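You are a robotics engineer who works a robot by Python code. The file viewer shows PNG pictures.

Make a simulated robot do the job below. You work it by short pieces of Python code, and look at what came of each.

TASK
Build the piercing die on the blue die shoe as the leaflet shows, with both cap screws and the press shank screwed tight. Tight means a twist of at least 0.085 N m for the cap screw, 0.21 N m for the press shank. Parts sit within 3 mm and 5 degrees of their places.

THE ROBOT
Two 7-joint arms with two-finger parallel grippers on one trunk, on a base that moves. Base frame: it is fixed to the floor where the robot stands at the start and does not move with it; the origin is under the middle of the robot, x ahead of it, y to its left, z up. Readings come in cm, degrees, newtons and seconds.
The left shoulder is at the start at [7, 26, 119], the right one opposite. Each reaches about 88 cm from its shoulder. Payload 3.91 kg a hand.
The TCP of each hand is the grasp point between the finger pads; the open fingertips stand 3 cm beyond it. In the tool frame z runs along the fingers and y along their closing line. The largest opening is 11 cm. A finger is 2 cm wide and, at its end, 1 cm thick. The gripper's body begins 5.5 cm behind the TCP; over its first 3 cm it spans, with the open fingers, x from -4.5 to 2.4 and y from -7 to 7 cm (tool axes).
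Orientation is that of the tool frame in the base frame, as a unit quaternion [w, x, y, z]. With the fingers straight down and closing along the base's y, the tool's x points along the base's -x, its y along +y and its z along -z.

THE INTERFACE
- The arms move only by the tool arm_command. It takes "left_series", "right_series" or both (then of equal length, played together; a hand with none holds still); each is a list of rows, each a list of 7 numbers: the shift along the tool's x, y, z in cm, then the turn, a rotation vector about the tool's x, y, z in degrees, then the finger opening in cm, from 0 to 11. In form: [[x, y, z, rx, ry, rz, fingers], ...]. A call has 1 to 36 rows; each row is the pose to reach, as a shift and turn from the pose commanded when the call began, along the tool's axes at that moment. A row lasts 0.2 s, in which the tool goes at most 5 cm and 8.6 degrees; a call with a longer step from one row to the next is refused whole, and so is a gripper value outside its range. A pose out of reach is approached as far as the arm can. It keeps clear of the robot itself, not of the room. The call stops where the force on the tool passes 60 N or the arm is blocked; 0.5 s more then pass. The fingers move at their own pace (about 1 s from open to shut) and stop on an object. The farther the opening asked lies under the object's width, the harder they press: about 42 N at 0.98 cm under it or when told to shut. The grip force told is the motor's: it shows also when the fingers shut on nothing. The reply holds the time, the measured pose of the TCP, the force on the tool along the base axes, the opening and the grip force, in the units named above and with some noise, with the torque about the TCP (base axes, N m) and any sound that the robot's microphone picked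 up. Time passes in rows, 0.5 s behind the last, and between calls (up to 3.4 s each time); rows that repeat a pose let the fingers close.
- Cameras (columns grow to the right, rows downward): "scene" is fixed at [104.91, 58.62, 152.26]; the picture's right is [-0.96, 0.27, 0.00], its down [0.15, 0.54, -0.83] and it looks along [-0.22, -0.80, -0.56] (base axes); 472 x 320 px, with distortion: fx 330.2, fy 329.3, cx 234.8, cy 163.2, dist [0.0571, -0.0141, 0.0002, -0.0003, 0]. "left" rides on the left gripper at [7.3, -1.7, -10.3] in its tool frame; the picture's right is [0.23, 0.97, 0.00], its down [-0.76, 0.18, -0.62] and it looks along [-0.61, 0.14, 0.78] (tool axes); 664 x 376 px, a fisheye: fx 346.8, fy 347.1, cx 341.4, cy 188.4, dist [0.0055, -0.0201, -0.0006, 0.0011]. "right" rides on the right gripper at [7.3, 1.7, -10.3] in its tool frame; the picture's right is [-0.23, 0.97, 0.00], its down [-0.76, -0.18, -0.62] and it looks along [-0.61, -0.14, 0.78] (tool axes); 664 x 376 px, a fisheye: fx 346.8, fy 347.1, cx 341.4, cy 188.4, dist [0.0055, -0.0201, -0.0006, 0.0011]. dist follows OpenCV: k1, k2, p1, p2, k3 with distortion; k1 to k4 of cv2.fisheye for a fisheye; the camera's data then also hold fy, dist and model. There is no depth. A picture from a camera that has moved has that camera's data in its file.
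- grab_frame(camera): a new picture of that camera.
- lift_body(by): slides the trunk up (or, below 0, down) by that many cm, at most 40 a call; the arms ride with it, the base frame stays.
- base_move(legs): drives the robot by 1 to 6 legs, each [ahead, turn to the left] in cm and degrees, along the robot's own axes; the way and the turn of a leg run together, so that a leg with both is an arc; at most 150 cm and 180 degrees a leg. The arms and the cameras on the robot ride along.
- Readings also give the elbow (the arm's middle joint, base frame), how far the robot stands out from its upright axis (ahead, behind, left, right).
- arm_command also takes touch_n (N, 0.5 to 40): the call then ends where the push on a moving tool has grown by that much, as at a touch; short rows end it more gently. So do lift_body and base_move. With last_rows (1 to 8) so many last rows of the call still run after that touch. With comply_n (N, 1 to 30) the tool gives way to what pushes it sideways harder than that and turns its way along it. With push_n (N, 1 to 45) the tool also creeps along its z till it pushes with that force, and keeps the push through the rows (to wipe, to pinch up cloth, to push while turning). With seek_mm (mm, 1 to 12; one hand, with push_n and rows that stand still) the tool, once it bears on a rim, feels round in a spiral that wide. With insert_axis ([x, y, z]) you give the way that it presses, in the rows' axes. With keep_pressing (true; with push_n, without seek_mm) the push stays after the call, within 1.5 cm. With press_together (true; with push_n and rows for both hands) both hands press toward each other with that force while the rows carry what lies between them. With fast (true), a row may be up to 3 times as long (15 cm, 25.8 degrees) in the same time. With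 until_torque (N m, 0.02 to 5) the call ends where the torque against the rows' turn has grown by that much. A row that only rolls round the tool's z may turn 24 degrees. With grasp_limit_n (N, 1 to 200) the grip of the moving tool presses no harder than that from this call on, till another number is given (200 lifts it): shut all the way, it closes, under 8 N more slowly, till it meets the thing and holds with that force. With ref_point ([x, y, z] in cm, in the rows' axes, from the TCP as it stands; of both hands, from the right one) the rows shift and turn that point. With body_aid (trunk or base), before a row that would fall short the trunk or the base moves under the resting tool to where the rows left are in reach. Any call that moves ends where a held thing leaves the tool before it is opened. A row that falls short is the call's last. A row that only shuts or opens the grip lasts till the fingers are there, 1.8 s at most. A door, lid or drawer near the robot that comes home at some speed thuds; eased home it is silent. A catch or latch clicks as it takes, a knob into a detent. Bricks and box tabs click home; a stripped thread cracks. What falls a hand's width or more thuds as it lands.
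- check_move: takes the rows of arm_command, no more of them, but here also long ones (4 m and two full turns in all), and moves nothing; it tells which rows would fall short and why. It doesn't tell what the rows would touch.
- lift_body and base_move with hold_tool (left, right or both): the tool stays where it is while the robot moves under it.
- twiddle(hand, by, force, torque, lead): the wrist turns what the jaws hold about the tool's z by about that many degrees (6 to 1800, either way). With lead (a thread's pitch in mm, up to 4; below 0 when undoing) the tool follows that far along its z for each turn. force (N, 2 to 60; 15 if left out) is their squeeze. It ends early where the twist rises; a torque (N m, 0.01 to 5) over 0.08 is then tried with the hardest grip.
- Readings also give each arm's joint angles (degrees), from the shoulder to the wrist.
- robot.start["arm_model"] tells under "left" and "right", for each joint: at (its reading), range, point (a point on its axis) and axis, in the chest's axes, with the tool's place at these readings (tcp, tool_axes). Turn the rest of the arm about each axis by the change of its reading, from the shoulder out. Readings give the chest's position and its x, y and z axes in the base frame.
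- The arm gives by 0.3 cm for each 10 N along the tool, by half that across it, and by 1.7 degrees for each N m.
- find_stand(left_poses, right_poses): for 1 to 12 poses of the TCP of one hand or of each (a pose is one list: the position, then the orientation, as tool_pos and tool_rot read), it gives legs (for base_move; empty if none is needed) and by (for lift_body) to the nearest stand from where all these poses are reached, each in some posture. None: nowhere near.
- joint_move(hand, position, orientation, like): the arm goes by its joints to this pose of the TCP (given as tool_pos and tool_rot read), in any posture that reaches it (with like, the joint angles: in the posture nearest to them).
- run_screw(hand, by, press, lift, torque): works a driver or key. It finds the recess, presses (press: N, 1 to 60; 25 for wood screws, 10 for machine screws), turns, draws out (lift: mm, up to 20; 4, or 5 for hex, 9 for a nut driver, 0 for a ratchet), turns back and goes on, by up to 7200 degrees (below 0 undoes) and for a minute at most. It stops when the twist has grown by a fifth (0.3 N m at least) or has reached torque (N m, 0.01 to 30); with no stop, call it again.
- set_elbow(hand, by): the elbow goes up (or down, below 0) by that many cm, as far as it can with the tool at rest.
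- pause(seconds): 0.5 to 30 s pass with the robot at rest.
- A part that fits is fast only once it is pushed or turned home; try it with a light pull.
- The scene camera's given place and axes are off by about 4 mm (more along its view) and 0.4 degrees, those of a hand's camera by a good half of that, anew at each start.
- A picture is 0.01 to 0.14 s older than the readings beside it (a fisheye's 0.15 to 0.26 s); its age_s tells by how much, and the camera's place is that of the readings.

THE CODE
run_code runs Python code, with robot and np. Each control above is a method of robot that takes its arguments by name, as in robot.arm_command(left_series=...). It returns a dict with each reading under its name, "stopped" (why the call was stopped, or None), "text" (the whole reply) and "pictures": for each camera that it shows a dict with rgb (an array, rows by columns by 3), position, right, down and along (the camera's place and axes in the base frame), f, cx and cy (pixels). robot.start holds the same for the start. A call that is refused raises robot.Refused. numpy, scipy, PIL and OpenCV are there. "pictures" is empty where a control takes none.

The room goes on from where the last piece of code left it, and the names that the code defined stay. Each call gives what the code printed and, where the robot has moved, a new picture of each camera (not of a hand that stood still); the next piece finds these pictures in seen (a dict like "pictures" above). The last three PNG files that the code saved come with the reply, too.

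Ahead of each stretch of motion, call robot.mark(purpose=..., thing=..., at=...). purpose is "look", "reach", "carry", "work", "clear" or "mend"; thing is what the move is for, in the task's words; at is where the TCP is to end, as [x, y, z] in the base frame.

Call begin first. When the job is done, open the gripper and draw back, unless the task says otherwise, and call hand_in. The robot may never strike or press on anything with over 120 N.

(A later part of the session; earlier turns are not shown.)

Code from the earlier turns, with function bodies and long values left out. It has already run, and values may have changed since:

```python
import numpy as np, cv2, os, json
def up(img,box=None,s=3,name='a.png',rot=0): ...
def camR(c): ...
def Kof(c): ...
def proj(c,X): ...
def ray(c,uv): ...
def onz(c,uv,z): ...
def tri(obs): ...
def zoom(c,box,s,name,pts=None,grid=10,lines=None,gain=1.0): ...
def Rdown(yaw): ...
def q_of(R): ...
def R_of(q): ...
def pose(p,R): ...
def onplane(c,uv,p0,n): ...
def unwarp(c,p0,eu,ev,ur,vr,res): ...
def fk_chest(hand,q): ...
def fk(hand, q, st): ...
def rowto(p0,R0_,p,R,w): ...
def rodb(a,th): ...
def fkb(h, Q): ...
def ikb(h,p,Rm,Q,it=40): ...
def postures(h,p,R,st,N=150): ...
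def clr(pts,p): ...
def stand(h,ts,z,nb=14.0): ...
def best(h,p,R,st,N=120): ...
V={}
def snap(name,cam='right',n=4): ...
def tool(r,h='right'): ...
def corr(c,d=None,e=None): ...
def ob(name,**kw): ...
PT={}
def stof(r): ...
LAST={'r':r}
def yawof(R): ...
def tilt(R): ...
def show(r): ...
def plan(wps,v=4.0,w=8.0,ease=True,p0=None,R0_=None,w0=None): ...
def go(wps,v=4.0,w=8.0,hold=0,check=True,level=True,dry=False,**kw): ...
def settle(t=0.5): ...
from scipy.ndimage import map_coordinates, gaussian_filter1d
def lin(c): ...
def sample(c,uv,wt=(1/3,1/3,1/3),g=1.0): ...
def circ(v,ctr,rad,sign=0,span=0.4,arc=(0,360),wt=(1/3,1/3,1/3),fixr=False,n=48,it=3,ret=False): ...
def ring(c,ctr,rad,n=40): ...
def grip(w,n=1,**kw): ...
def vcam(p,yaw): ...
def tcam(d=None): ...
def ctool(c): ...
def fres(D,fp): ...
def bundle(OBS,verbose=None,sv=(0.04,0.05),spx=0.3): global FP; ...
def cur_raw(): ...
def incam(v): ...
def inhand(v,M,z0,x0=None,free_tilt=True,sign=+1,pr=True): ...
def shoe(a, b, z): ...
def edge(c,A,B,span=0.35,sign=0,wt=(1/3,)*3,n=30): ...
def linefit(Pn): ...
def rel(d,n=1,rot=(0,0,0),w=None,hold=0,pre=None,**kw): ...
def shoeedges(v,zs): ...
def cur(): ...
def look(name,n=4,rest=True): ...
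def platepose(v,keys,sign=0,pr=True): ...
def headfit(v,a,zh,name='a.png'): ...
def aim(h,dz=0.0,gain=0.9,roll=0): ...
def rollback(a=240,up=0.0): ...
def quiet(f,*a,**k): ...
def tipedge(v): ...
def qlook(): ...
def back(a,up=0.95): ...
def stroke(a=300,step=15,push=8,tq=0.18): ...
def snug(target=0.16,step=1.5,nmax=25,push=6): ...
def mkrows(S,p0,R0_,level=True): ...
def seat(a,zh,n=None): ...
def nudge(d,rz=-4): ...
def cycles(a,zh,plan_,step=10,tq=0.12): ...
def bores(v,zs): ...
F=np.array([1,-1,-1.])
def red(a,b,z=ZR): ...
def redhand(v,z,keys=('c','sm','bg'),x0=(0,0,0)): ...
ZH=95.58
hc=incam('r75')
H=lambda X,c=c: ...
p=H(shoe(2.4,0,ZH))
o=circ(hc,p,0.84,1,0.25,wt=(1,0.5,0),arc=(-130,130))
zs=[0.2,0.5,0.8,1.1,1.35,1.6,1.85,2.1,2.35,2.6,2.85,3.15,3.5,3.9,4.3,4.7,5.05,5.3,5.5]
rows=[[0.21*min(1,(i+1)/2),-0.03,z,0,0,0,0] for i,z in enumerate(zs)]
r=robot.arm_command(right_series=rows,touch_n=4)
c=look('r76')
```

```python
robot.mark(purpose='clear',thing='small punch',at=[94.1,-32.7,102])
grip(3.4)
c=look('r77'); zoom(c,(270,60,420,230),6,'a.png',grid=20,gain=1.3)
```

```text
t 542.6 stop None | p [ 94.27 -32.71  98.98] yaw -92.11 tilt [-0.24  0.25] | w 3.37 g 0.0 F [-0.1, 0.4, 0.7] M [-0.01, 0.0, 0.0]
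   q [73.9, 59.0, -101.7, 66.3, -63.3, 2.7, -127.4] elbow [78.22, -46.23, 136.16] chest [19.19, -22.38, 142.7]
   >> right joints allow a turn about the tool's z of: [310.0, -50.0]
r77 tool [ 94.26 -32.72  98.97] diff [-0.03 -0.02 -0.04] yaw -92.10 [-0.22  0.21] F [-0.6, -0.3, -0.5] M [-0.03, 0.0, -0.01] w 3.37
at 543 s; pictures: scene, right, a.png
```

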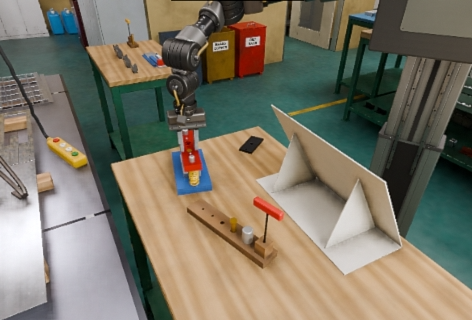

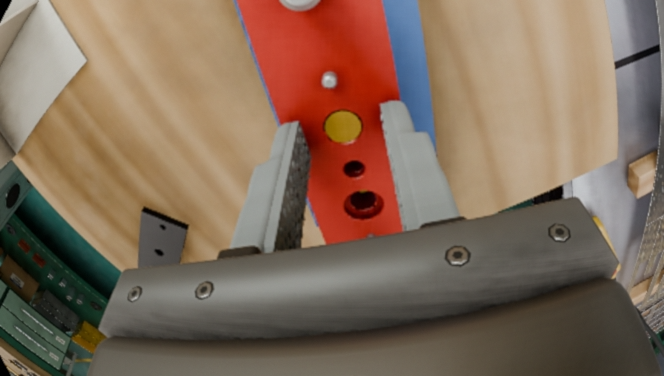

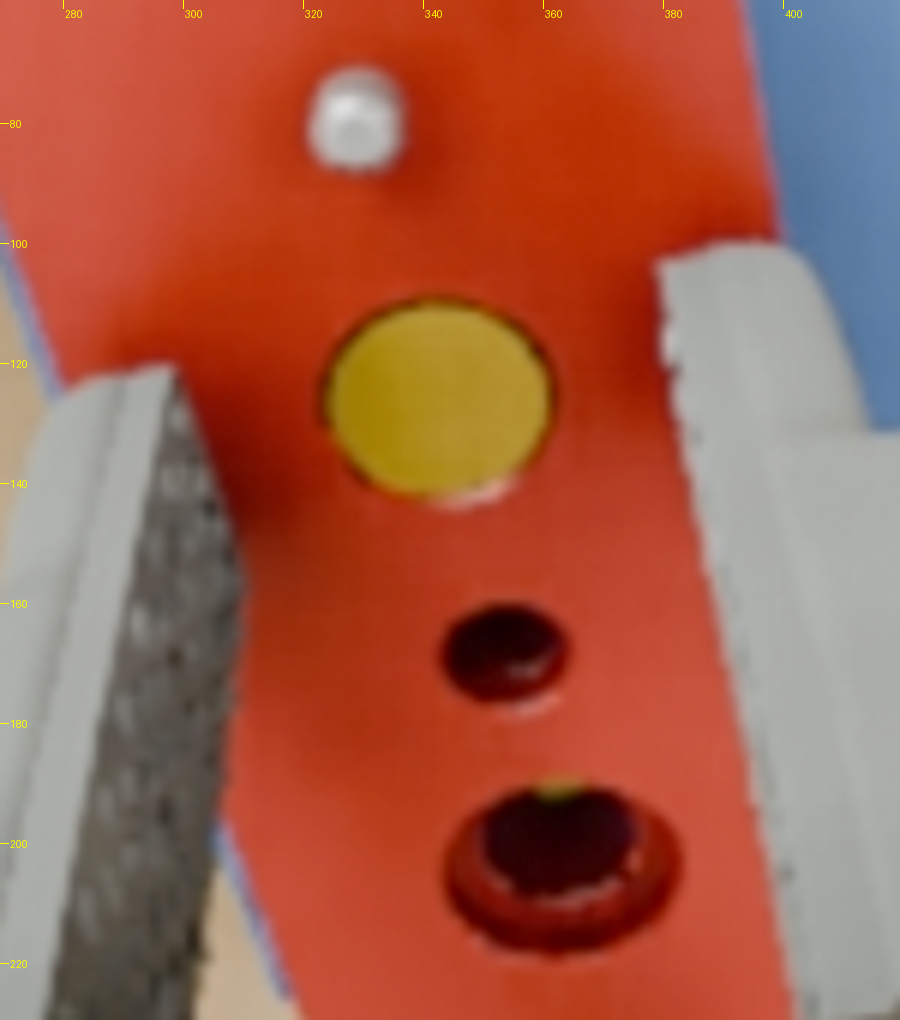

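```python
s=robot.grab_frame(camera='scene')['pictures']['scene']; s=dict(s); s['cam']='scene'
for k in('model','fy','dist'):
    if k not in s: s[k]=V['s1'][k]
print('handle ends',onz(corr(s),np.array([[255.5,197.5],[281,212.]]),102.4))
robot.mark(purpose='reach',thing='large punch',at=[87.68,-3.0,92.85])
go([([94.2,-32.7,101.6],268,3.6),([93.3,-27,103],268,3.8),([89.5,-11,101.5],268,3.8),([87.9,-4.0,97.5],268,3.8),([87.68,-3.0,95.2],268,3.8)],v=3.0,w=6)
c=look('r78'); hc=incam('r78'); H=lambda X,c=c: c['tR'].inv().apply(np.array(X)-c['tp'])*F
p=H(PT['pu_big']); o=circ(hc,p,0.97,1,0.25,wt=(-0.5,0,1),arc=(70,290)); print(p,o[:4])
o2=circ(hc,H([*PT['pu_big'][:2],86.9]),0.8,1,0.3,wt=(1,0,0),arc=(-70,70)); print(o2[:2])
zoom(c,(270,20,420,170),6,'a.png',grid=20,lines=[ring(hc,o[0],o[1]),ring(hc,o2[0],o2[1])])
```

```text
handle ends [[ 83.96   2.94 102.4 ]
 [ 80.15   9.04 102.4 ]]
t 546.2 stop None | p [87.48 -2.89 95.07] yaw -91.78 tilt [0.24 0.08] | w 3.78 g 0.2 F [0.3, 0.6, -0.1] M [0.0, -0.01, 0.01]
   q [73.3, 16.2, -106.0, 34.4, -64.8, 7.0, -114.5] elbow [73.26, -19.29, 131.26] chest [19.19, -22.39, 142.65]
   >> right joints allow a turn about the tool's z of: [360.0, -90.0]
r78 tool [87.44 -2.83 95.07] diff [ 0.09 -0.2  -0.09] yaw -91.69 [0.38 0.05] F [0.1, 0.0, -0.2] M [0.02, 0.0, 0.03] w 3.78
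[-0.16 -0.22 -4.21] (array([ 0.03, -0.26, -4.21]), np.float64(1.0292288843569946), array([348.81, 116.9 ]), np.float64(0.010497176770987222))
(array([-0.06, -0.16, -8.17]), np.float64(0.8398791281344502))
at 547 s; pictures: scene, right, a.png
```

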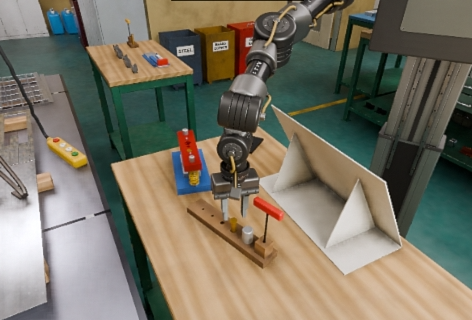

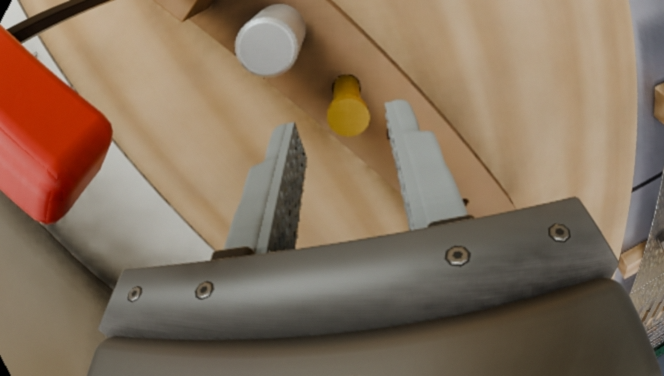

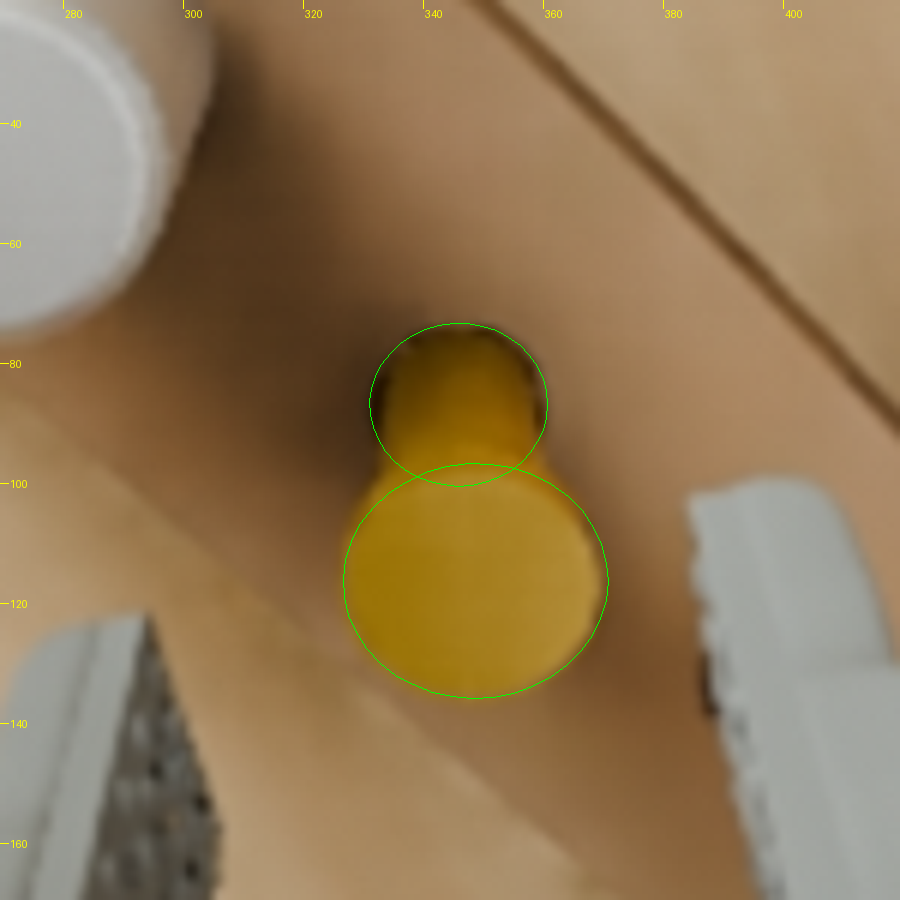

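```python
r=rel([-0.03,0.21,2.25],n=3,w=3.4,touch_n=6)
grip(0,grasp_limit_n=25)
c=look('r79')
robot.mark(purpose='carry',thing='large punch',at=list(map(float,shoe(-2.4,0,98.7))))
if 1.7<c['w']<2.1:
    rows=[[0,0,-z,0,0,0,0] for z in(0.3,0.8,1.5,2.3,3.3,4.5)]
    r=robot.arm_command(right_series=rows); LAST['r']=r; show(r)
    c=look('r80'); zoom(c,(270,50,420,200),6,'a.png',grid=20)
```

```text
t 548.0 stop None | p [87.75 -2.98 92.89] yaw -91.62 tilt [0.33 0.16] | w 3.34 g 0.1 F [-0.9, 0.3, 0.4] M [-0.01, 0.02, -0.01]
   q [70.8, 11.8, -110.4, 24.2, -62.0, 12.8, -117.5] elbow [71.03, -17.55, 129.2] chest [19.17, -22.32, 142.65]
   >> right joints allow a turn about the tool's z of: [300.0, -80.0]
t 549.2 stop None | p [87.79 -2.97 92.91] yaw -91.62 tilt [ 0.16 -0.  ] | w 1.87 g 23.9 F [1.1, -0.2, 0.5] M [0.01, 0.04, 0.01]
   q [70.8, 11.5, -110.7, 23.8, -62.0, 13.2, -117.6] elbow [71.11, -17.15, 129.17] chest [19.2, -22.36, 142.65]
   >> right joints allow a turn about the tool's z of: [300.0, -80.0]
r79 tool [87.8  -3.   92.89] diff [ 0.02 -0.08 -0.06] yaw -91.58 [0.17 0.03] F [-0.7, -0.5, -0.8] M [-0.01, 0.0, -0.01] w 1.87
t 551.4 stop None | p [87.8  -3.   97.32] yaw -91.62 tilt [0.24 0.08] | w 1.87 g 23.7 F [0.9, -0.4, -0.7] M [0.02, -0.01, 0.0]
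   q [75.6, 18.5, -104.6, 39.0, -67.0, 5.6, -113.2] elbow [74.35, -20.49, 132.69] chest [19.18, -22.37, 142.65]
   >> right joints allow a turn about the tool's z of: [360.0, -90.0]
r80 tool [87.89 -3.   97.28] diff [ 0.14  0.03 -0.01] yaw -91.61 [0.2  0.04] F [-0.5, 1.2, -0.9] M [-0.02, -0.01, 0.0] w 1.87
at 552 s; pictures: scene, right, a.png
```

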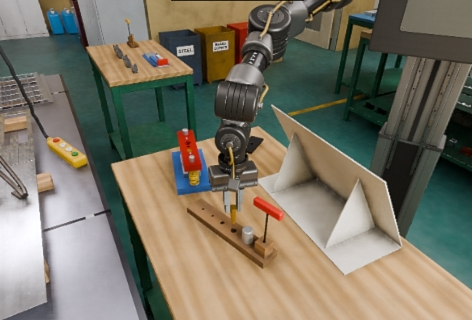

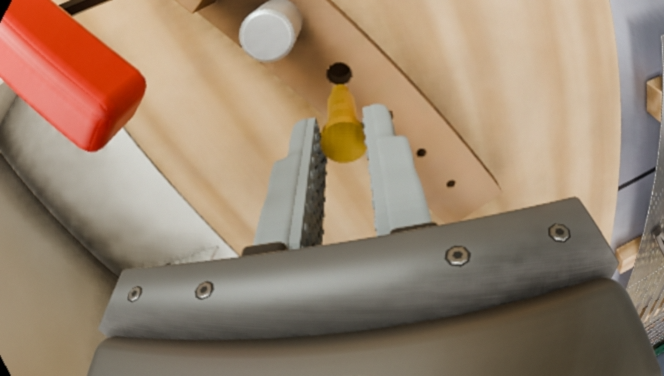

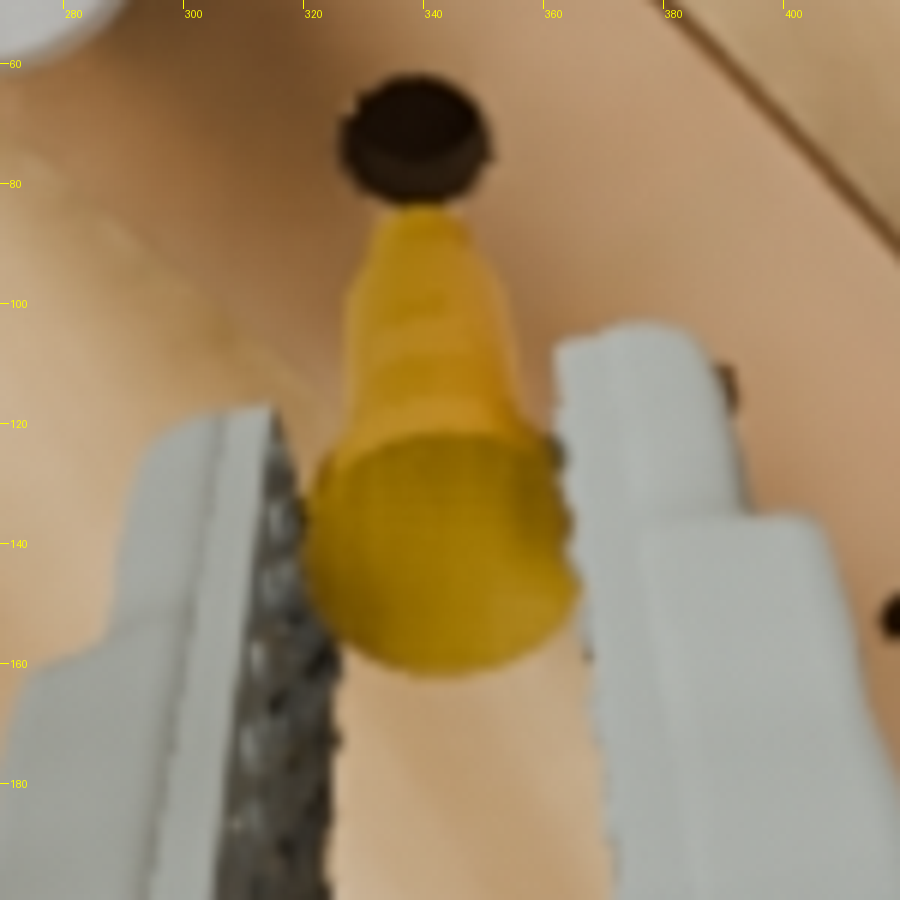

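```python
go([([88.3,-6,101.5],268,0),([90.5,-22,105],268,0),([92,-34,105],268,0),(shoe(-2.35,-0.1,104.4),268,0)],v=3.0,w=6)
c=look('r81'); hc=incam('r81'); H=lambda X,c=c: c['tR'].inv().apply(np.array(X)-c['tp'])*F
p=H(shoe(-2.4,0,ZH)); o=circ(hc,p,1.04,1,0.25,wt=(1,0.5,0),arc=(-120,120)); print(p,o[:4])
oh=circ(hc,[0,0,-2.03],0.95,1,0.2,wt=(1,0,1),arc=(130,230),fixr=True); print('head',oh[:2])
print('tip',onz(hc,np.array([339.5,83.5]),-7.65))
zoom(c,(300,40,390,170),8,'a.png',grid=20,gain=1.3,lines=[ring(hc,o[0],o[1]),ring(hc,[0.0,0.12,-7.65],0.44),ring(hc,[0.0,0.1,-6.5],0.68),ring(hc,oh[0],0.95)])
```

```text
t 555.3 stop None | p [ 93.63 -37.49 104.46] yaw -92.11 tilt [ 0.16 -0.  ] | w 1.87 g 24.2 F [-0.3, -0.6, -1.1] M [0.01, -0.02, -0.01]
   q [79.6, 68.3, -99.7, 75.3, -70.2, 0.9, -128.7] elbow [76.35, -51.56, 139.17] chest [19.19, -22.37, 142.65]
   >> right joints allow a turn about the tool's z of: [300.0, -50.0]
r81 tool [ 93.71 -37.39 104.52] diff [0.11 0.17 0.14] yaw -92.06 [ 0.16 -0.01] F [-0.9, 0.2, -0.4] M [0.01, -0.02, -0.01] w 1.87
[-0.07 -0.29 -8.94] (array([ 0.02, -0.26, -8.94]), np.float64(1.06561450945689), array([347.02,  80.62]), np.float64(0.008678869707218602))
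head (array([-0.03,  0.01, -2.03]), 0.95)
tip [ 0.44  0.09 -7.65]
at 556 s; pictures: scene, right, a.png
```

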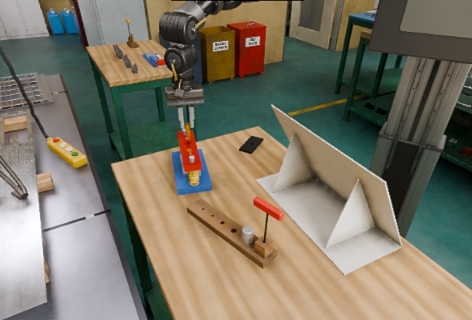

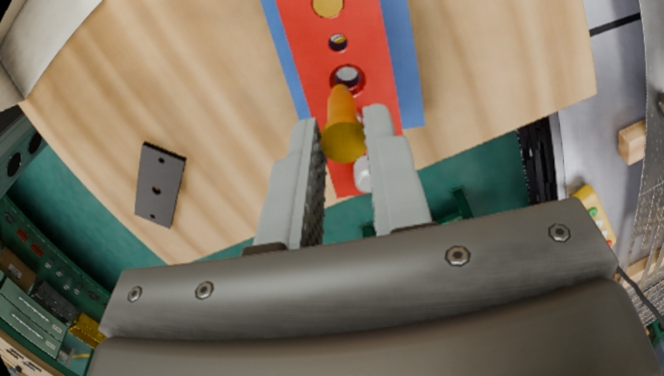

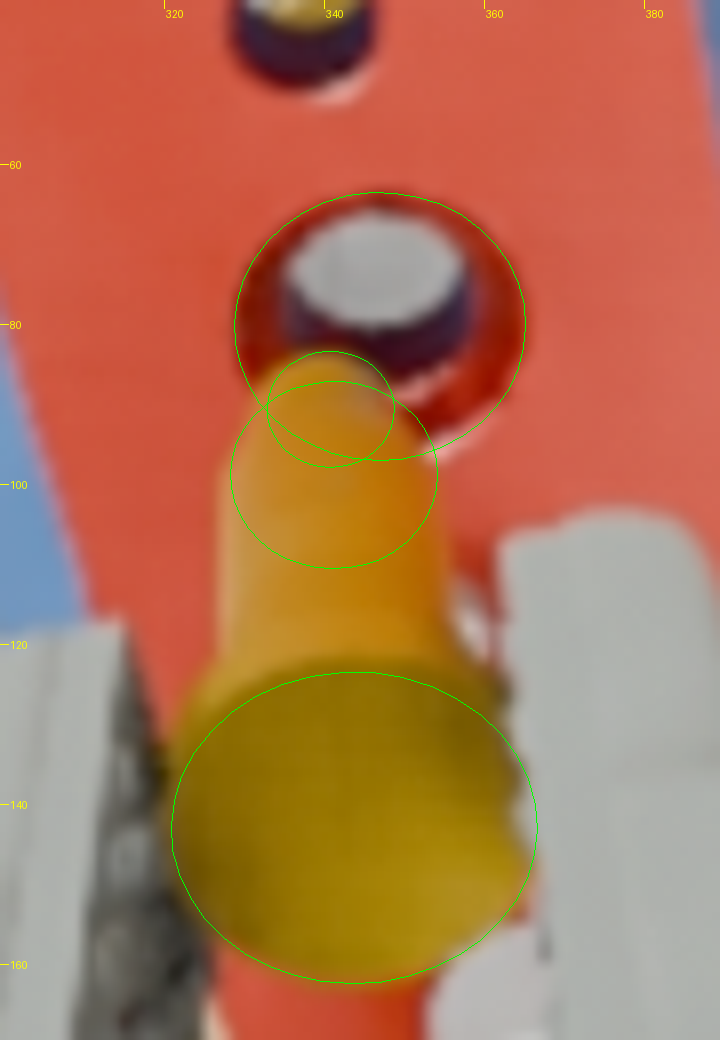

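```python
zs=[0.2,0.5,0.8,1.1,1.35,1.6,1.85,2.1,2.35,2.6,2.85,3.1,3.4,3.8,4.2,4.6,5.0,5.3,5.55,5.72]
rows=[[0.02,0.37*min(1,(i+1)/2),z,0,0,0,0] for i,z in enumerate(zs)]
r=robot.arm_command(right_series=rows,touch_n=4); LAST['r']=r; show(r)
c=look('r82'); zoom(c,(270,40,420,210),6,'a.png',grid=20,gain=1.3)
```

```text
t 560.2 stop None | p [ 94.05 -37.32  98.87] yaw -92.11 tilt [ 0.24 -0.09] | w 1.87 g 23.9 F [0.2, 0.0, -0.8] M [-0.02, 0.01, 0.01]
   q [72.3, 64.5, -100.8, 68.6, -62.1, 2.2, -130.8] elbow [77.22, -49.7, 136.43] chest [19.22, -22.39, 142.65]
   >> right joints allow a turn about the tool's z of: [320.0, -50.0]
r82 tool [ 94.09 -37.4   98.89] diff [ 0.12 -0.16  0.04] yaw -92.08 [ 0.28 -0.06] F [0.5, -0.3, -0.9] M [0.0, 0.0, 0.01] w 1.87
at 561 s; pictures: scene, right, a.png
```

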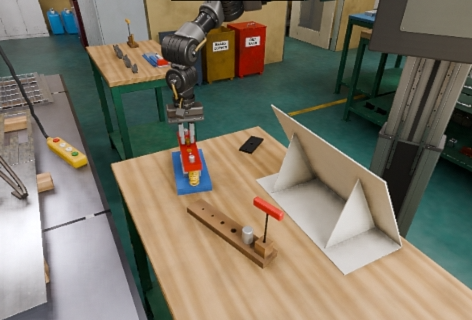

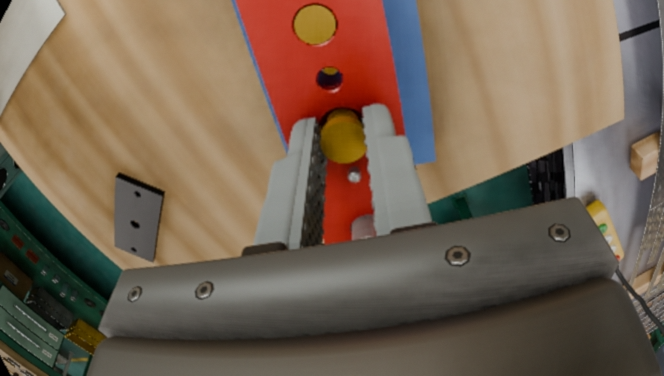

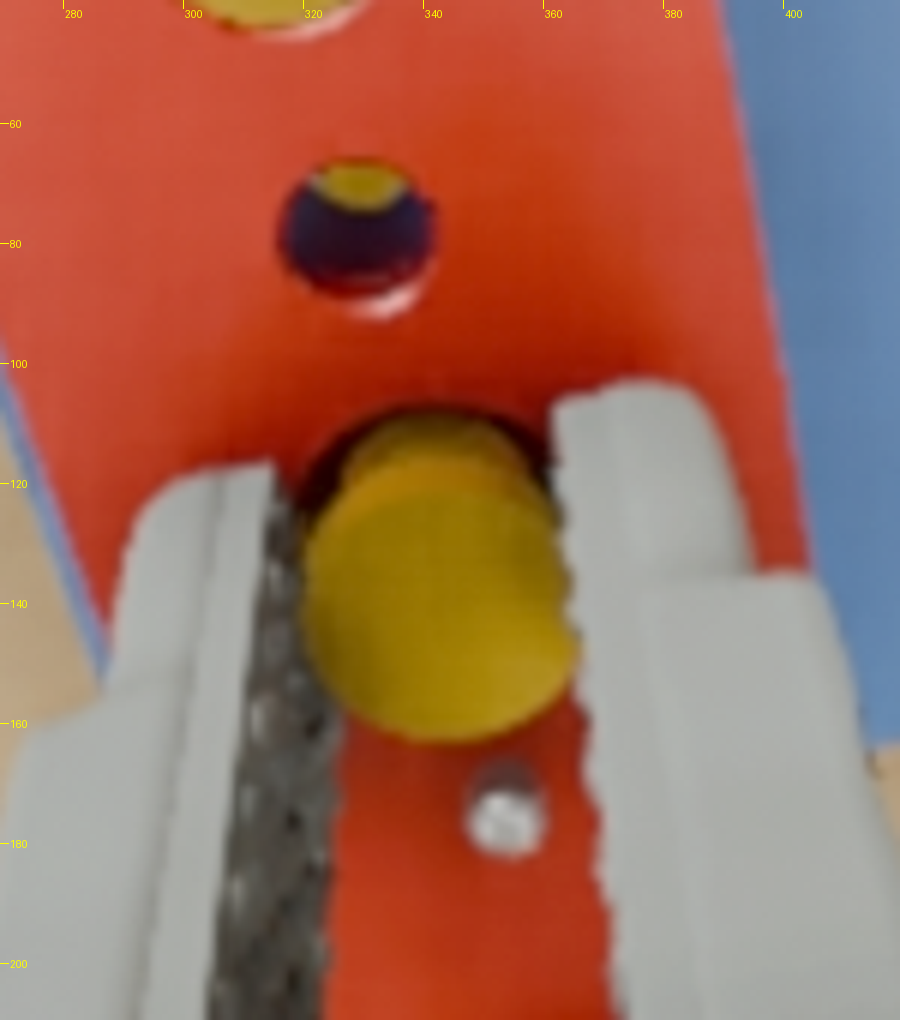

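```python
robot.mark(purpose='clear',thing='large punch',at=[94.1,-37.4,102])
grip(3.8)
c=look('r83'); zoom(c,(270,0,420,200),5,'a.png',grid=20,gain=1.3)
BC=np.array([68.1,-47.15]); BY=47.0; ZB=85.7
def blk(a,b,z=ZB):
    u=np.array([np.cos(np.radians(BY)),np.sin(np.radians(BY))]); return np.r_[BC+a*u+b*np.array([u[1],-u[0]]),z]
for v in ['r64','r65','r66','r67']:
    cc=corr(V[v]); L=[]
    for k,a,rr in[('c',0,0.55),('h2',4.8,0.35),('h1',-4.8,0.35)]:
        o=circ(cc,blk(a,0),rr,1,0.7); o=circ(cc,o[0],rr,1,0.4); print(v,k,o[0].round(2),round(o[1],2)); L.append(ring(cc,o[0],o[1]))
    for b in(2.6,-2.6):
        E=edge(cc,blk(-5,b),blk(5,b),0.6,0,wt=(1,0,0)); m,h,sd=linefit(E); print('   edge',b,m.round(2),round(h,2),round(sd,3)); L.append(proj(cc,E))
    if v=='r66': zoom(V[v],(50,90,210,280),5,'b.png',lines=L,grid=20,gain=1.5)
```

```text
t 561.4 stop None | p [ 94.06 -37.32  98.84] yaw -92.11 tilt [ 0.24 -0.09] | w 3.8 g 0.1 F [0.5, -0.1, 0.0] M [0.0, 0.01, 0.02]
   q [72.3, 64.4, -100.8, 68.4, -62.0, 2.2, -130.9] elbow [77.22, -49.7, 136.43] chest [19.19, -22.39, 142.65]
   >> right joints allow a turn about the tool's z of: [320.0, -50.0]
r83 tool [ 94.12 -37.4   98.87] diff [ 0.11 -0.15  0.04] yaw -92.08 [ 0.27 -0.06] F [-0.3, 0.2, -0.3] M [-0.02, -0.01, -0.02] w 3.8
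r64 c [ 68.06 -47.24  85.7 ] 0.56
r64 h2 [ 71.35 -43.7   85.7 ] 0.35
r64 h1 [ 64.77 -50.78  85.7 ] 0.33
   edge 2.6 [ 70.31 -49.21  85.7 ] 47.52 0.03
   edge -2.6 [ 66.15 -45.34  85.7 ] 47.13 0.016
r65 c [ 68.16 -47.19  85.7 ] 0.58
r65 h2 [ 71.41 -43.66  85.7 ] 0.38
r65 h1 [ 64.87 -50.77  85.7 ] 0.34
   edge 2.6 [ 70.13 -49.04  85.7 ] 47.36 0.007
   edge -2.6 [ 66.18 -45.36  85.7 ] 47.36 0.008
r66 c [ 68.12 -47.29  85.7 ] 0.59
r66 h2 [ 71.4  -43.75  85.7 ] 0.38
r66 h1 [ 64.87 -50.8   85.7 ] 0.32
   edge 2.6 [ 70.17 -49.08  85.7 ] 47.22 0.007
   edge -2.6 [ 66.21 -45.38  85.7 ] 47.3 0.008
r67 c [ 68.08 -47.32  85.7 ] 0.59
r67 h2 [ 71.36 -43.75  85.7 ] 0.36
r67 h1 [ 64.81 -50.88  85.7 ] 0.34
   edge 2.6 [ 70.15 -49.07  85.7 ] 47.33 0.007
   edge -2.6 [ 66.19 -45.37  85.7 ] 47.44 0.006
at 562 s; pictures: scene, right, a.png, b.png
```

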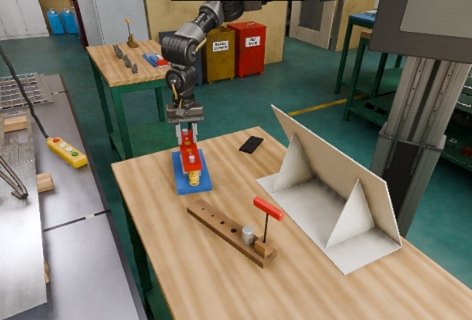

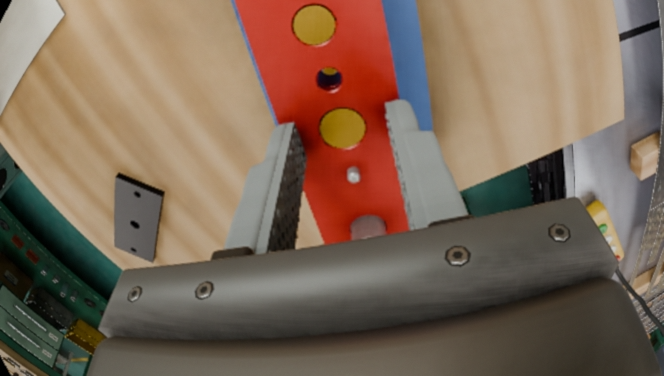

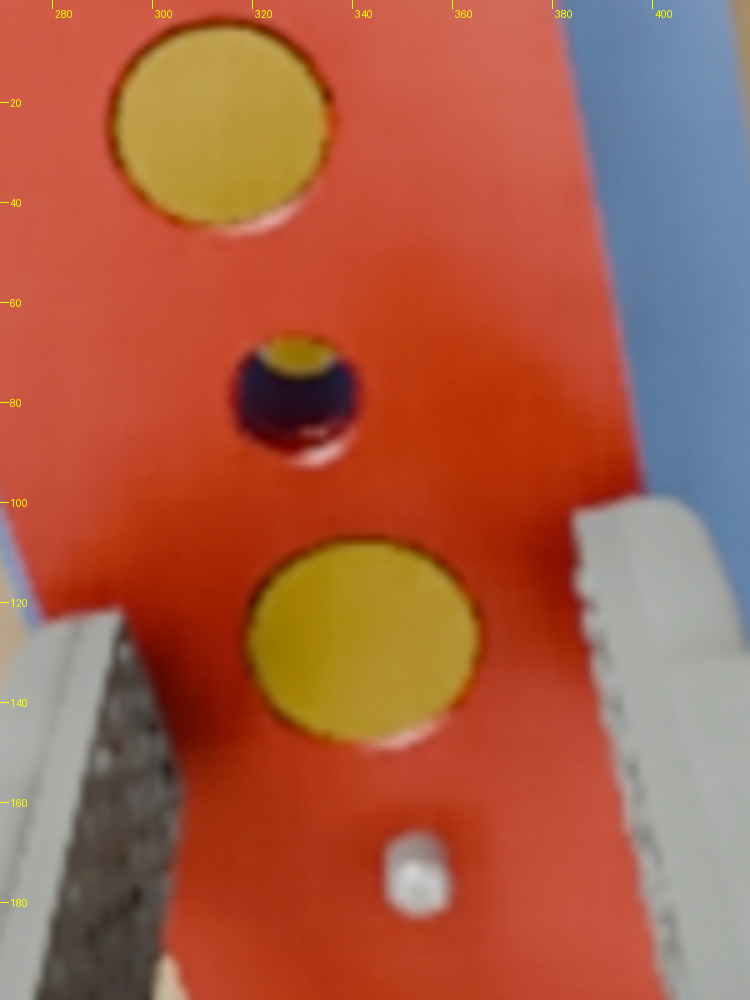

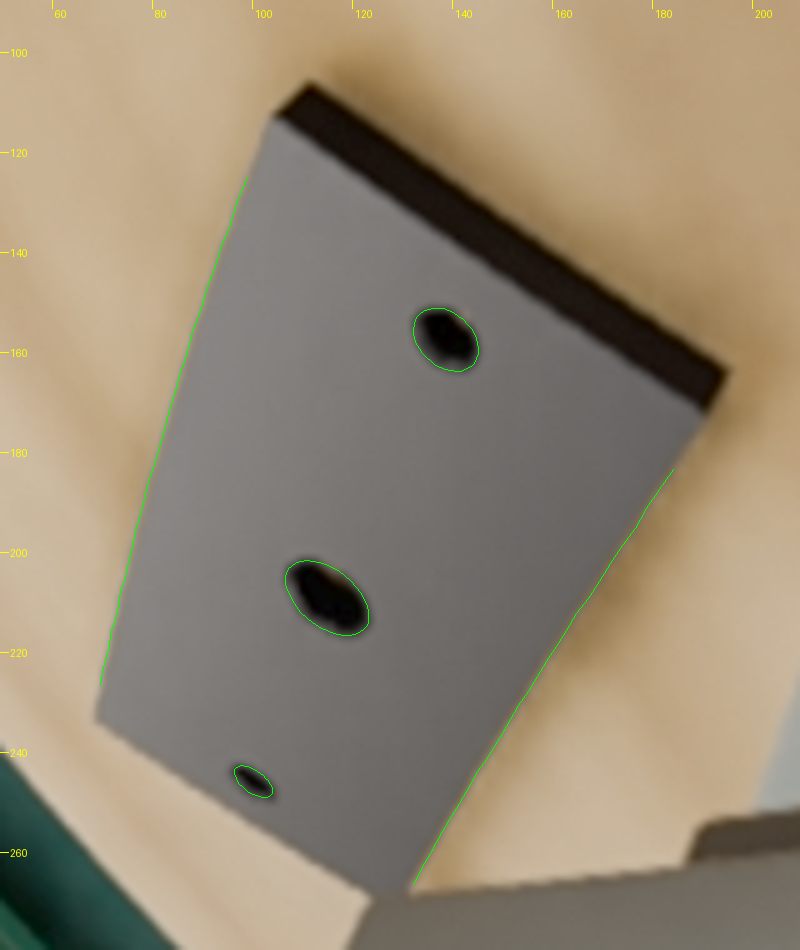

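```python
BC=np.array([68.12,-47.25]); BY=47.3
robot.mark(purpose='reach',thing='black backing plate',at=[68.12,-47.25,88.1])
go([([94.1,-37.4,101.5],268,4.2),([89,-39.3,102],260,5.5),([72,-45.8,97],232,7.2),([68.4,-47.15,93.5],227.3,7.2),([68.12,-47.25,90.8],227.3,7.2)],v=3.0,w=7,grasp_limit_n=200)
c=look('r84'); hc=incam('r84'); H=lambda X,c=c: c['tR'].inv().apply(np.array(X)-c['tp'])*F
BM={'c':(0,0,0.57),'h2':(4.8,0,0.35),'h1':(-4.8,0,0.35)}
L=[]
for k,m in BM.items():
    p=H(blk(m[0],0)); o=circ(hc,p,m[2],1,0.6); o=circ(hc,o[0],m[2],1,0.4); print(k,p,o[0].round(3),round(o[1],3)); L.append(ring(hc,o[0],o[1]))
for b in(2.7,-2.7):
    E=edge(hc,H(blk(-5,b)),H(blk(5,b)),0.5,0,wt=(1,0,0)); print(b,linefit(E)); L.append(proj(hc,E))
zoom(c,(220,0,460,250),4,'a.png',lines=L,grid=20,gain=1.8)
```

```text
t 564.9 stop None | p [ 67.96 -47.1   90.61] yaw -132.61 tilt [0. 0.] | w 7.18 g 0.0 F [0.2, 0.4, -0.2] M [-0.02, 0.02, 0.03]
   q [53.2, 82.2, -118.8, 113.7, -27.5, -26.0, -78.7] elbow [70.78, -61.45, 136.55] chest [19.46, -22.46, 142.57]
   >> right joints allow a turn about the tool's z of: [250.0, -90.0]
r84 tool [ 68.   -47.19  90.64] diff [ 0.12 -0.19 -0.03] yaw -132.58 [0.05 0.14] F [0.1, -0.2, -0.2] M [-0.01, 0.0, -0.02] w 7.18
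c [ 0.03 -0.13 -4.94] [ 0.3  -0.22 -4.94] 0.618
h2 [ 4.83 -0.14 -4.95] [ 5.08 -0.23 -4.95] 0.387
h1 [-4.77 -0.12 -4.93] [-4.5  -0.21 -4.93] 0.361
2.7 (array([ 0.02, -2.92, -4.94]), np.float64(0.010131589540987432), np.float64(0.007606520830399243))
-2.7 (array([ 0.03,  2.46, -4.95]), np.float64(-0.08482381896084912), np.float64(0.006633064549489781))
at 565 s; pictures: scene, right, a.png
```

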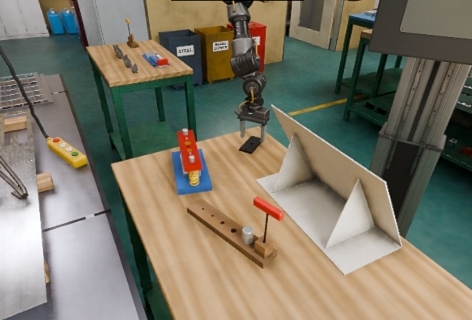

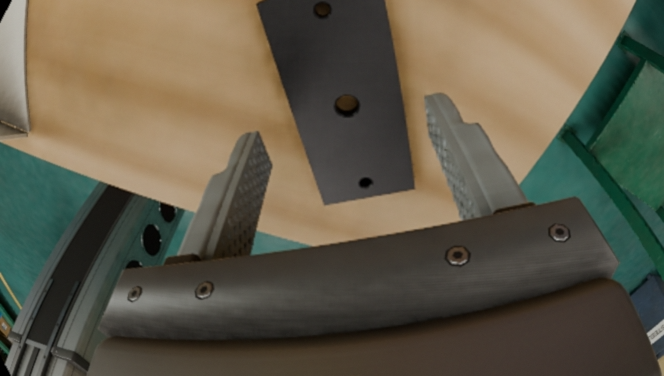

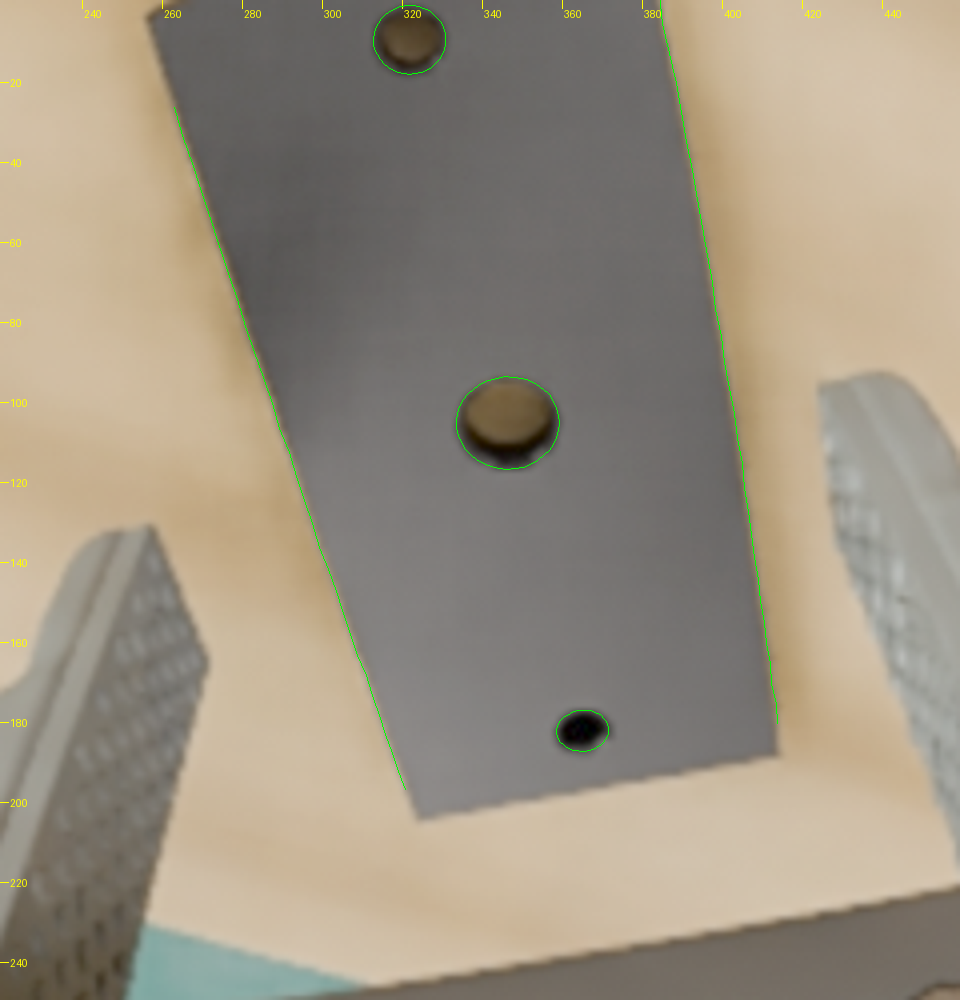

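```python
zs=[0.7,1.4,1.9,2.2,2.35,2.45,2.55,2.65,2.75,2.85]
rows=[[0.28*min(1,(i+1)/2),0.21*min(1,(i+1)/2),z,0,0,0,6.4] for i,z in enumerate(zs)]
r=robot.arm_command(right_series=rows,touch_n=2.5); LAST['r']=r; LAST['wcmd']=6.4; show(r)
c=look('r85'); print(LAST['r']['right_mean force'])
x,U=inhand('r85',BM,ZB-c['tp'][2])
```

```text
t 568.4 stop stopped in row 10 (right hand): the force on the tool changed by as much as was asked; the commanded pose now lies on the row's line, as far along as the tool got | p [ 68.49 -47.15  87.94] yaw -132.61 tilt [0. 0.] | w 6.35 g 0.1 F [-0.4, 0.5, 1.2] M [-0.04, -0.01, -0.03]
   q [50.1, 78.5, -119.2, 108.5, -23.5, -24.5, -79.5] elbow [71.44, -60.0, 134.83] chest [19.31, -22.47, 142.34]
   >> right joints allow a turn about the tool's z of: [250.0, -90.0]
   >> stopped in row 10 (right hand): the force on the tool changed by as much as was asked; the commanded pose now lies on the row's line, as far along as the tool got
r85 tool [ 68.43 -47.23  87.93] diff [-0.11 -0.15 -0.02] yaw -132.56 [-0.02  0.04] F [-0.2, 0.9, 1.2] M [-0.03, -0.03, 0.01] w 6.35
[-0.71, -0.08, 0.42]
r85 in hand [-0.06, 0.15, -2.238, 0.0, 0.225, -0.071] res [[-0.0, 0.0], [0.0, -0.0], [0.0, -0.0]]
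at 569 s; pictures: scene, right
```

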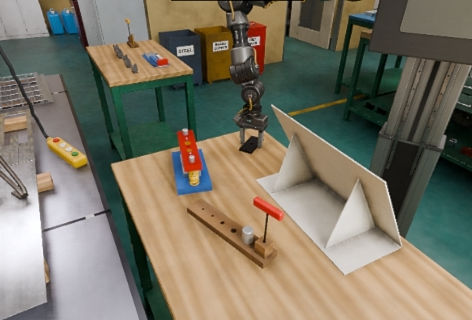

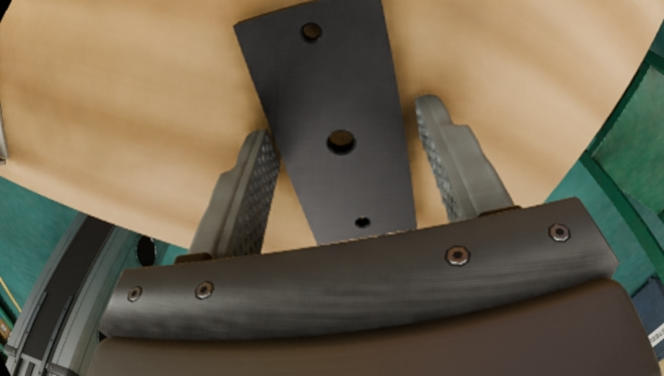

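```python
grip(0,grasp_limit_n=200)
robot.mark(purpose='carry',thing='black backing plate',at=list(map(float,shoe(0,0,98.5))))
if 5.1<LAST['r']['right_width']<5.6:
    rows=[[0,0,-z,0,0,0,0] for z in(0.12,0.3,0.55,0.9,1.4,2.0)]
    r=robot.arm_command(right_series=rows); LAST['r']=r; show(r)
c=look('r86'); print(LAST['r']['right_mean force'])
x,U=inhand('r86',BM,-2.25)
```

```text
t 570.0 stop None | p [ 68.5  -47.14  87.94] yaw -132.61 tilt [0. 0.] | w 5.37 g 41.9 F [0.4, 0.0, 1.0] M [0.12, 0.07, 0.03]
   q [50.1, 78.5, -119.2, 108.5, -23.6, -24.5, -79.4] elbow [71.44, -60.0, 134.83] chest [19.3, -22.47, 142.34]
   >> right joints allow a turn about the tool's z of: [250.0, -90.0]
t 571.7 stop None | p [ 68.24 -47.17  90.01] yaw -132.61 tilt [0. 0.] | w 5.37 g 41.7 F [-0.2, 0.1, -4.0] M [-0.03, -0.02, -0.03]
   q [52.0, 81.3, -117.9, 112.1, -27.1, -25.3, -79.0] elbow [70.65, -61.08, 136.05] chest [19.36, -22.5, 142.34]
   >> right joints allow a turn about the tool's z of: [250.0, -90.0]
r86 tool [ 68.26 -47.12  89.95] diff [ 0.07  0.07 -0.1 ] yaw -132.67 [-0.02  0.01] F [-0.6, 1.1, -3.1] M [0.01, -0.02, -0.01] w 5.37
[-0.24, -0.02, -4.38]
r86 in hand [0.03, -0.014, -2.087, -0.0, -0.148, -0.236] res [[-0.1, 0.0], [0.1, -0.0], [0.1, -0.0]]
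at 572 s; pictures: scene, right
```

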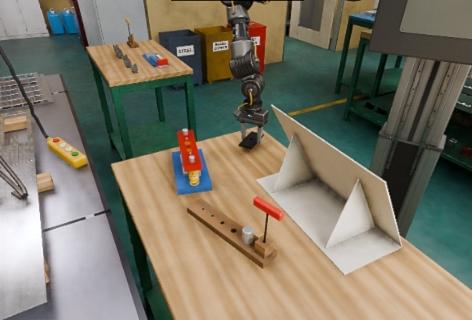

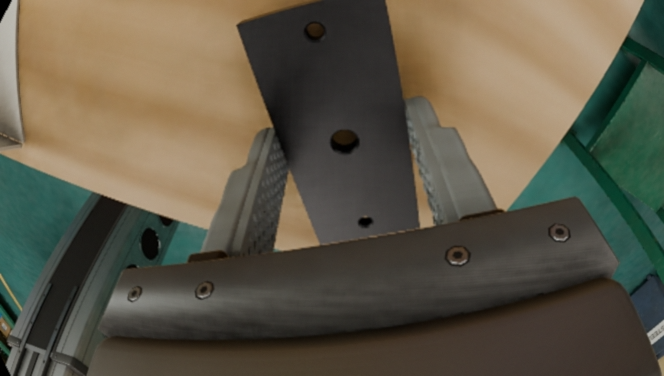

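```python
go([([68.6,-47.0,94],229,0),([74,-43.5,100],242,0),([84,-37.5,101.2],262,0),(shoe(0.1,-3.7,100.3),267.9,0)],v=1.8,w=4)
c=look('r87'); hc=incam('r87'); H=lambda X,c=c: c['tR'].inv().apply(np.array(X)-c['tp'])*F
print(LAST['r']['right_mean force'])
x,U=inhand('r87',BM,-2.1)
zoom(c,(330,0,520,200),5,'a.png',grid=20,gain=1.3,lines=[ring(hc,H(shoe(2.5,0,ZH)),0.8),ring(hc,H(shoe(4.9,0,ZH+0.5)),0.25)])
```

```text
t 576.5 stop None | p [ 90.58 -34.95 100.26] yaw -92.27 tilt [-0.01 -0.32] | w 5.37 g 41.9 F [-0.4, 1.4, -4.1] M [0.0, 0.05, -0.02]
   q [76.1, 66.6, -102.8, 81.4, -64.1, -1.9, -120.9] elbow [76.86, -50.75, 137.26] chest [19.5, -22.44, 142.37]
   >> right joints allow a turn about the tool's z of: [300.0, -50.0]
r87 tool [ 90.55 -34.98 100.32] diff [ 0.04 -0.02  0.11] yaw -92.39 [ 0.11 -0.28] F [0.9, -0.1, -4.1] M [0.01, 0.01, 0.01] w 5.37
[0.21, -0.08, -3.55]
r87 in hand [-0.059, 0.012, -2.436, -0.001, 1.541, 0.131] res [[-0.0, 0.0], [0.0, -0.0], [0.0, -0.0]]
at 577 s; pictures: scene, right, a.png
```

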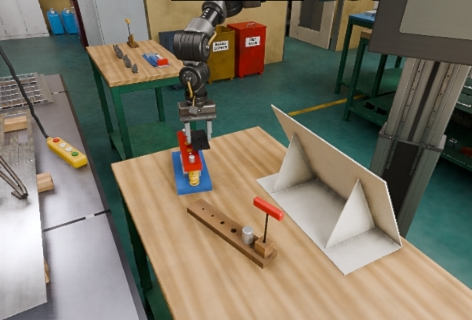

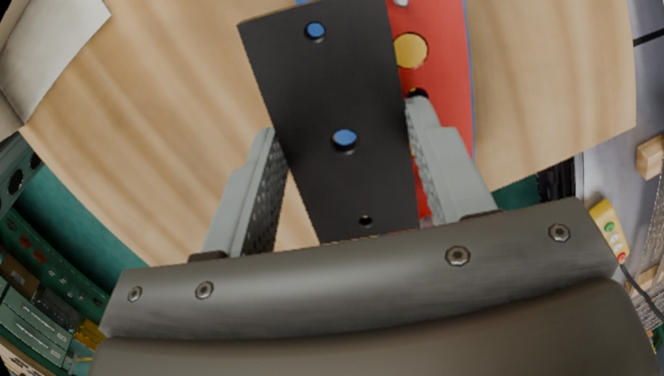

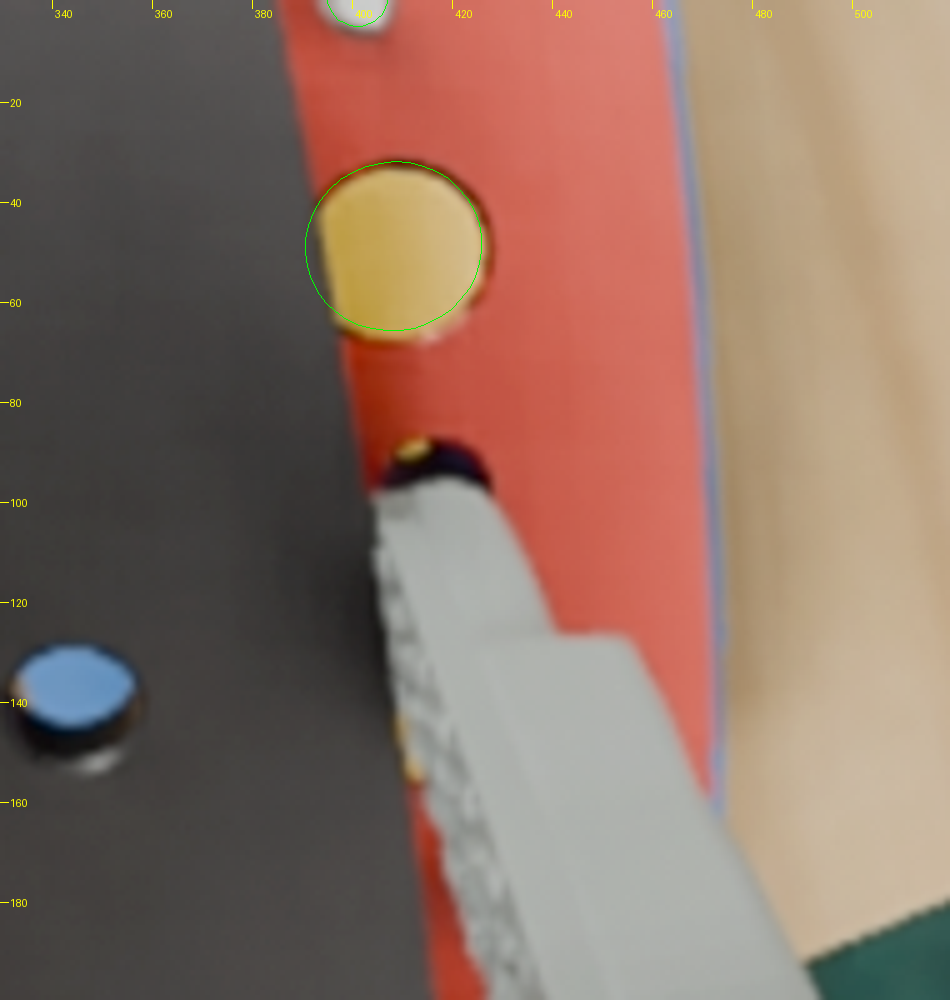

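```python
for v in('r85','r86','r87'):
    h_=incam(v); out=[]
    for (A,B) in[((1.8,2.7,-2.2),(6,2.7,-2.2)),((1.8,-2.7,-2.2),(5,-2.7,-2.2)),((-5.5,2.7,-2.2),(-2.5,2.7,-2.2)),((6.3,2.3,-2.5),(6.3,1.0,-2.5))]:
        E=edge(h_,A,B,0.5,0,wt=(1,0,0)); m,hd,sd=linefit(E); out.append((m[:2].round(3).tolist(),round(float(hd),2),round(float(sd),3)))
    print(v,out)
p=H(shoe(2.5,0,ZH)); o=circ(hc,p,0.77,-1,0.2,wt=(0,1,0),arc=(-160,30)); print('punch head',p,o[:4])
E=edge(hc,H(shoe(-4,2.7,ZH)),H(shoe(4.5,2.7,ZH)),0.3,0,wt=(1,0,-1)); print(linefit(E))
zoom(V['r86'],(220,0,460,250),4,'a.png',grid=20,gain=1.8);zoom(V['r87'],(220,0,460,250),4,'b.png',grid=20,gain=1.8,lines=[ring(hc,o[0],o[1])])
```

```text
r85 [([3.9, 2.813], -1.02, 0.051), ([3.4, -2.552], 0.05, 0.005), ([-4.0, 2.84], -0.0, 0.008), ([5.892, 1.65], -89.92, 0.003)]
r86 [([3.9, 2.67], -0.77, 0.042), ([3.4, -2.694], 0.1, 0.005), ([-4.0, 2.692], -0.2, 0.008), ([5.869, 1.65], -90.21, 0.004)]
r87 [([3.9, 2.684], 0.59, 0.052), ([3.4, -2.696], -0.12, 0.023), ([-4.0, 2.677], 0.02, 0.009), ([5.861, 1.65], -90.23, 0.006)]
punch head [ 2.57 -3.54 -4.73] (array([ 2.49, -3.55, -4.73]), np.float64(0.8110694599711493), array([408.8 ,  50.57]), np.float64(0.004717556734095867))
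(array([ 0.34, -6.27, -4.75]), np.float64(0.10182247277549052), np.float64(0.011366788338597536))
at 577 s; pictures: a.png, b.png
```

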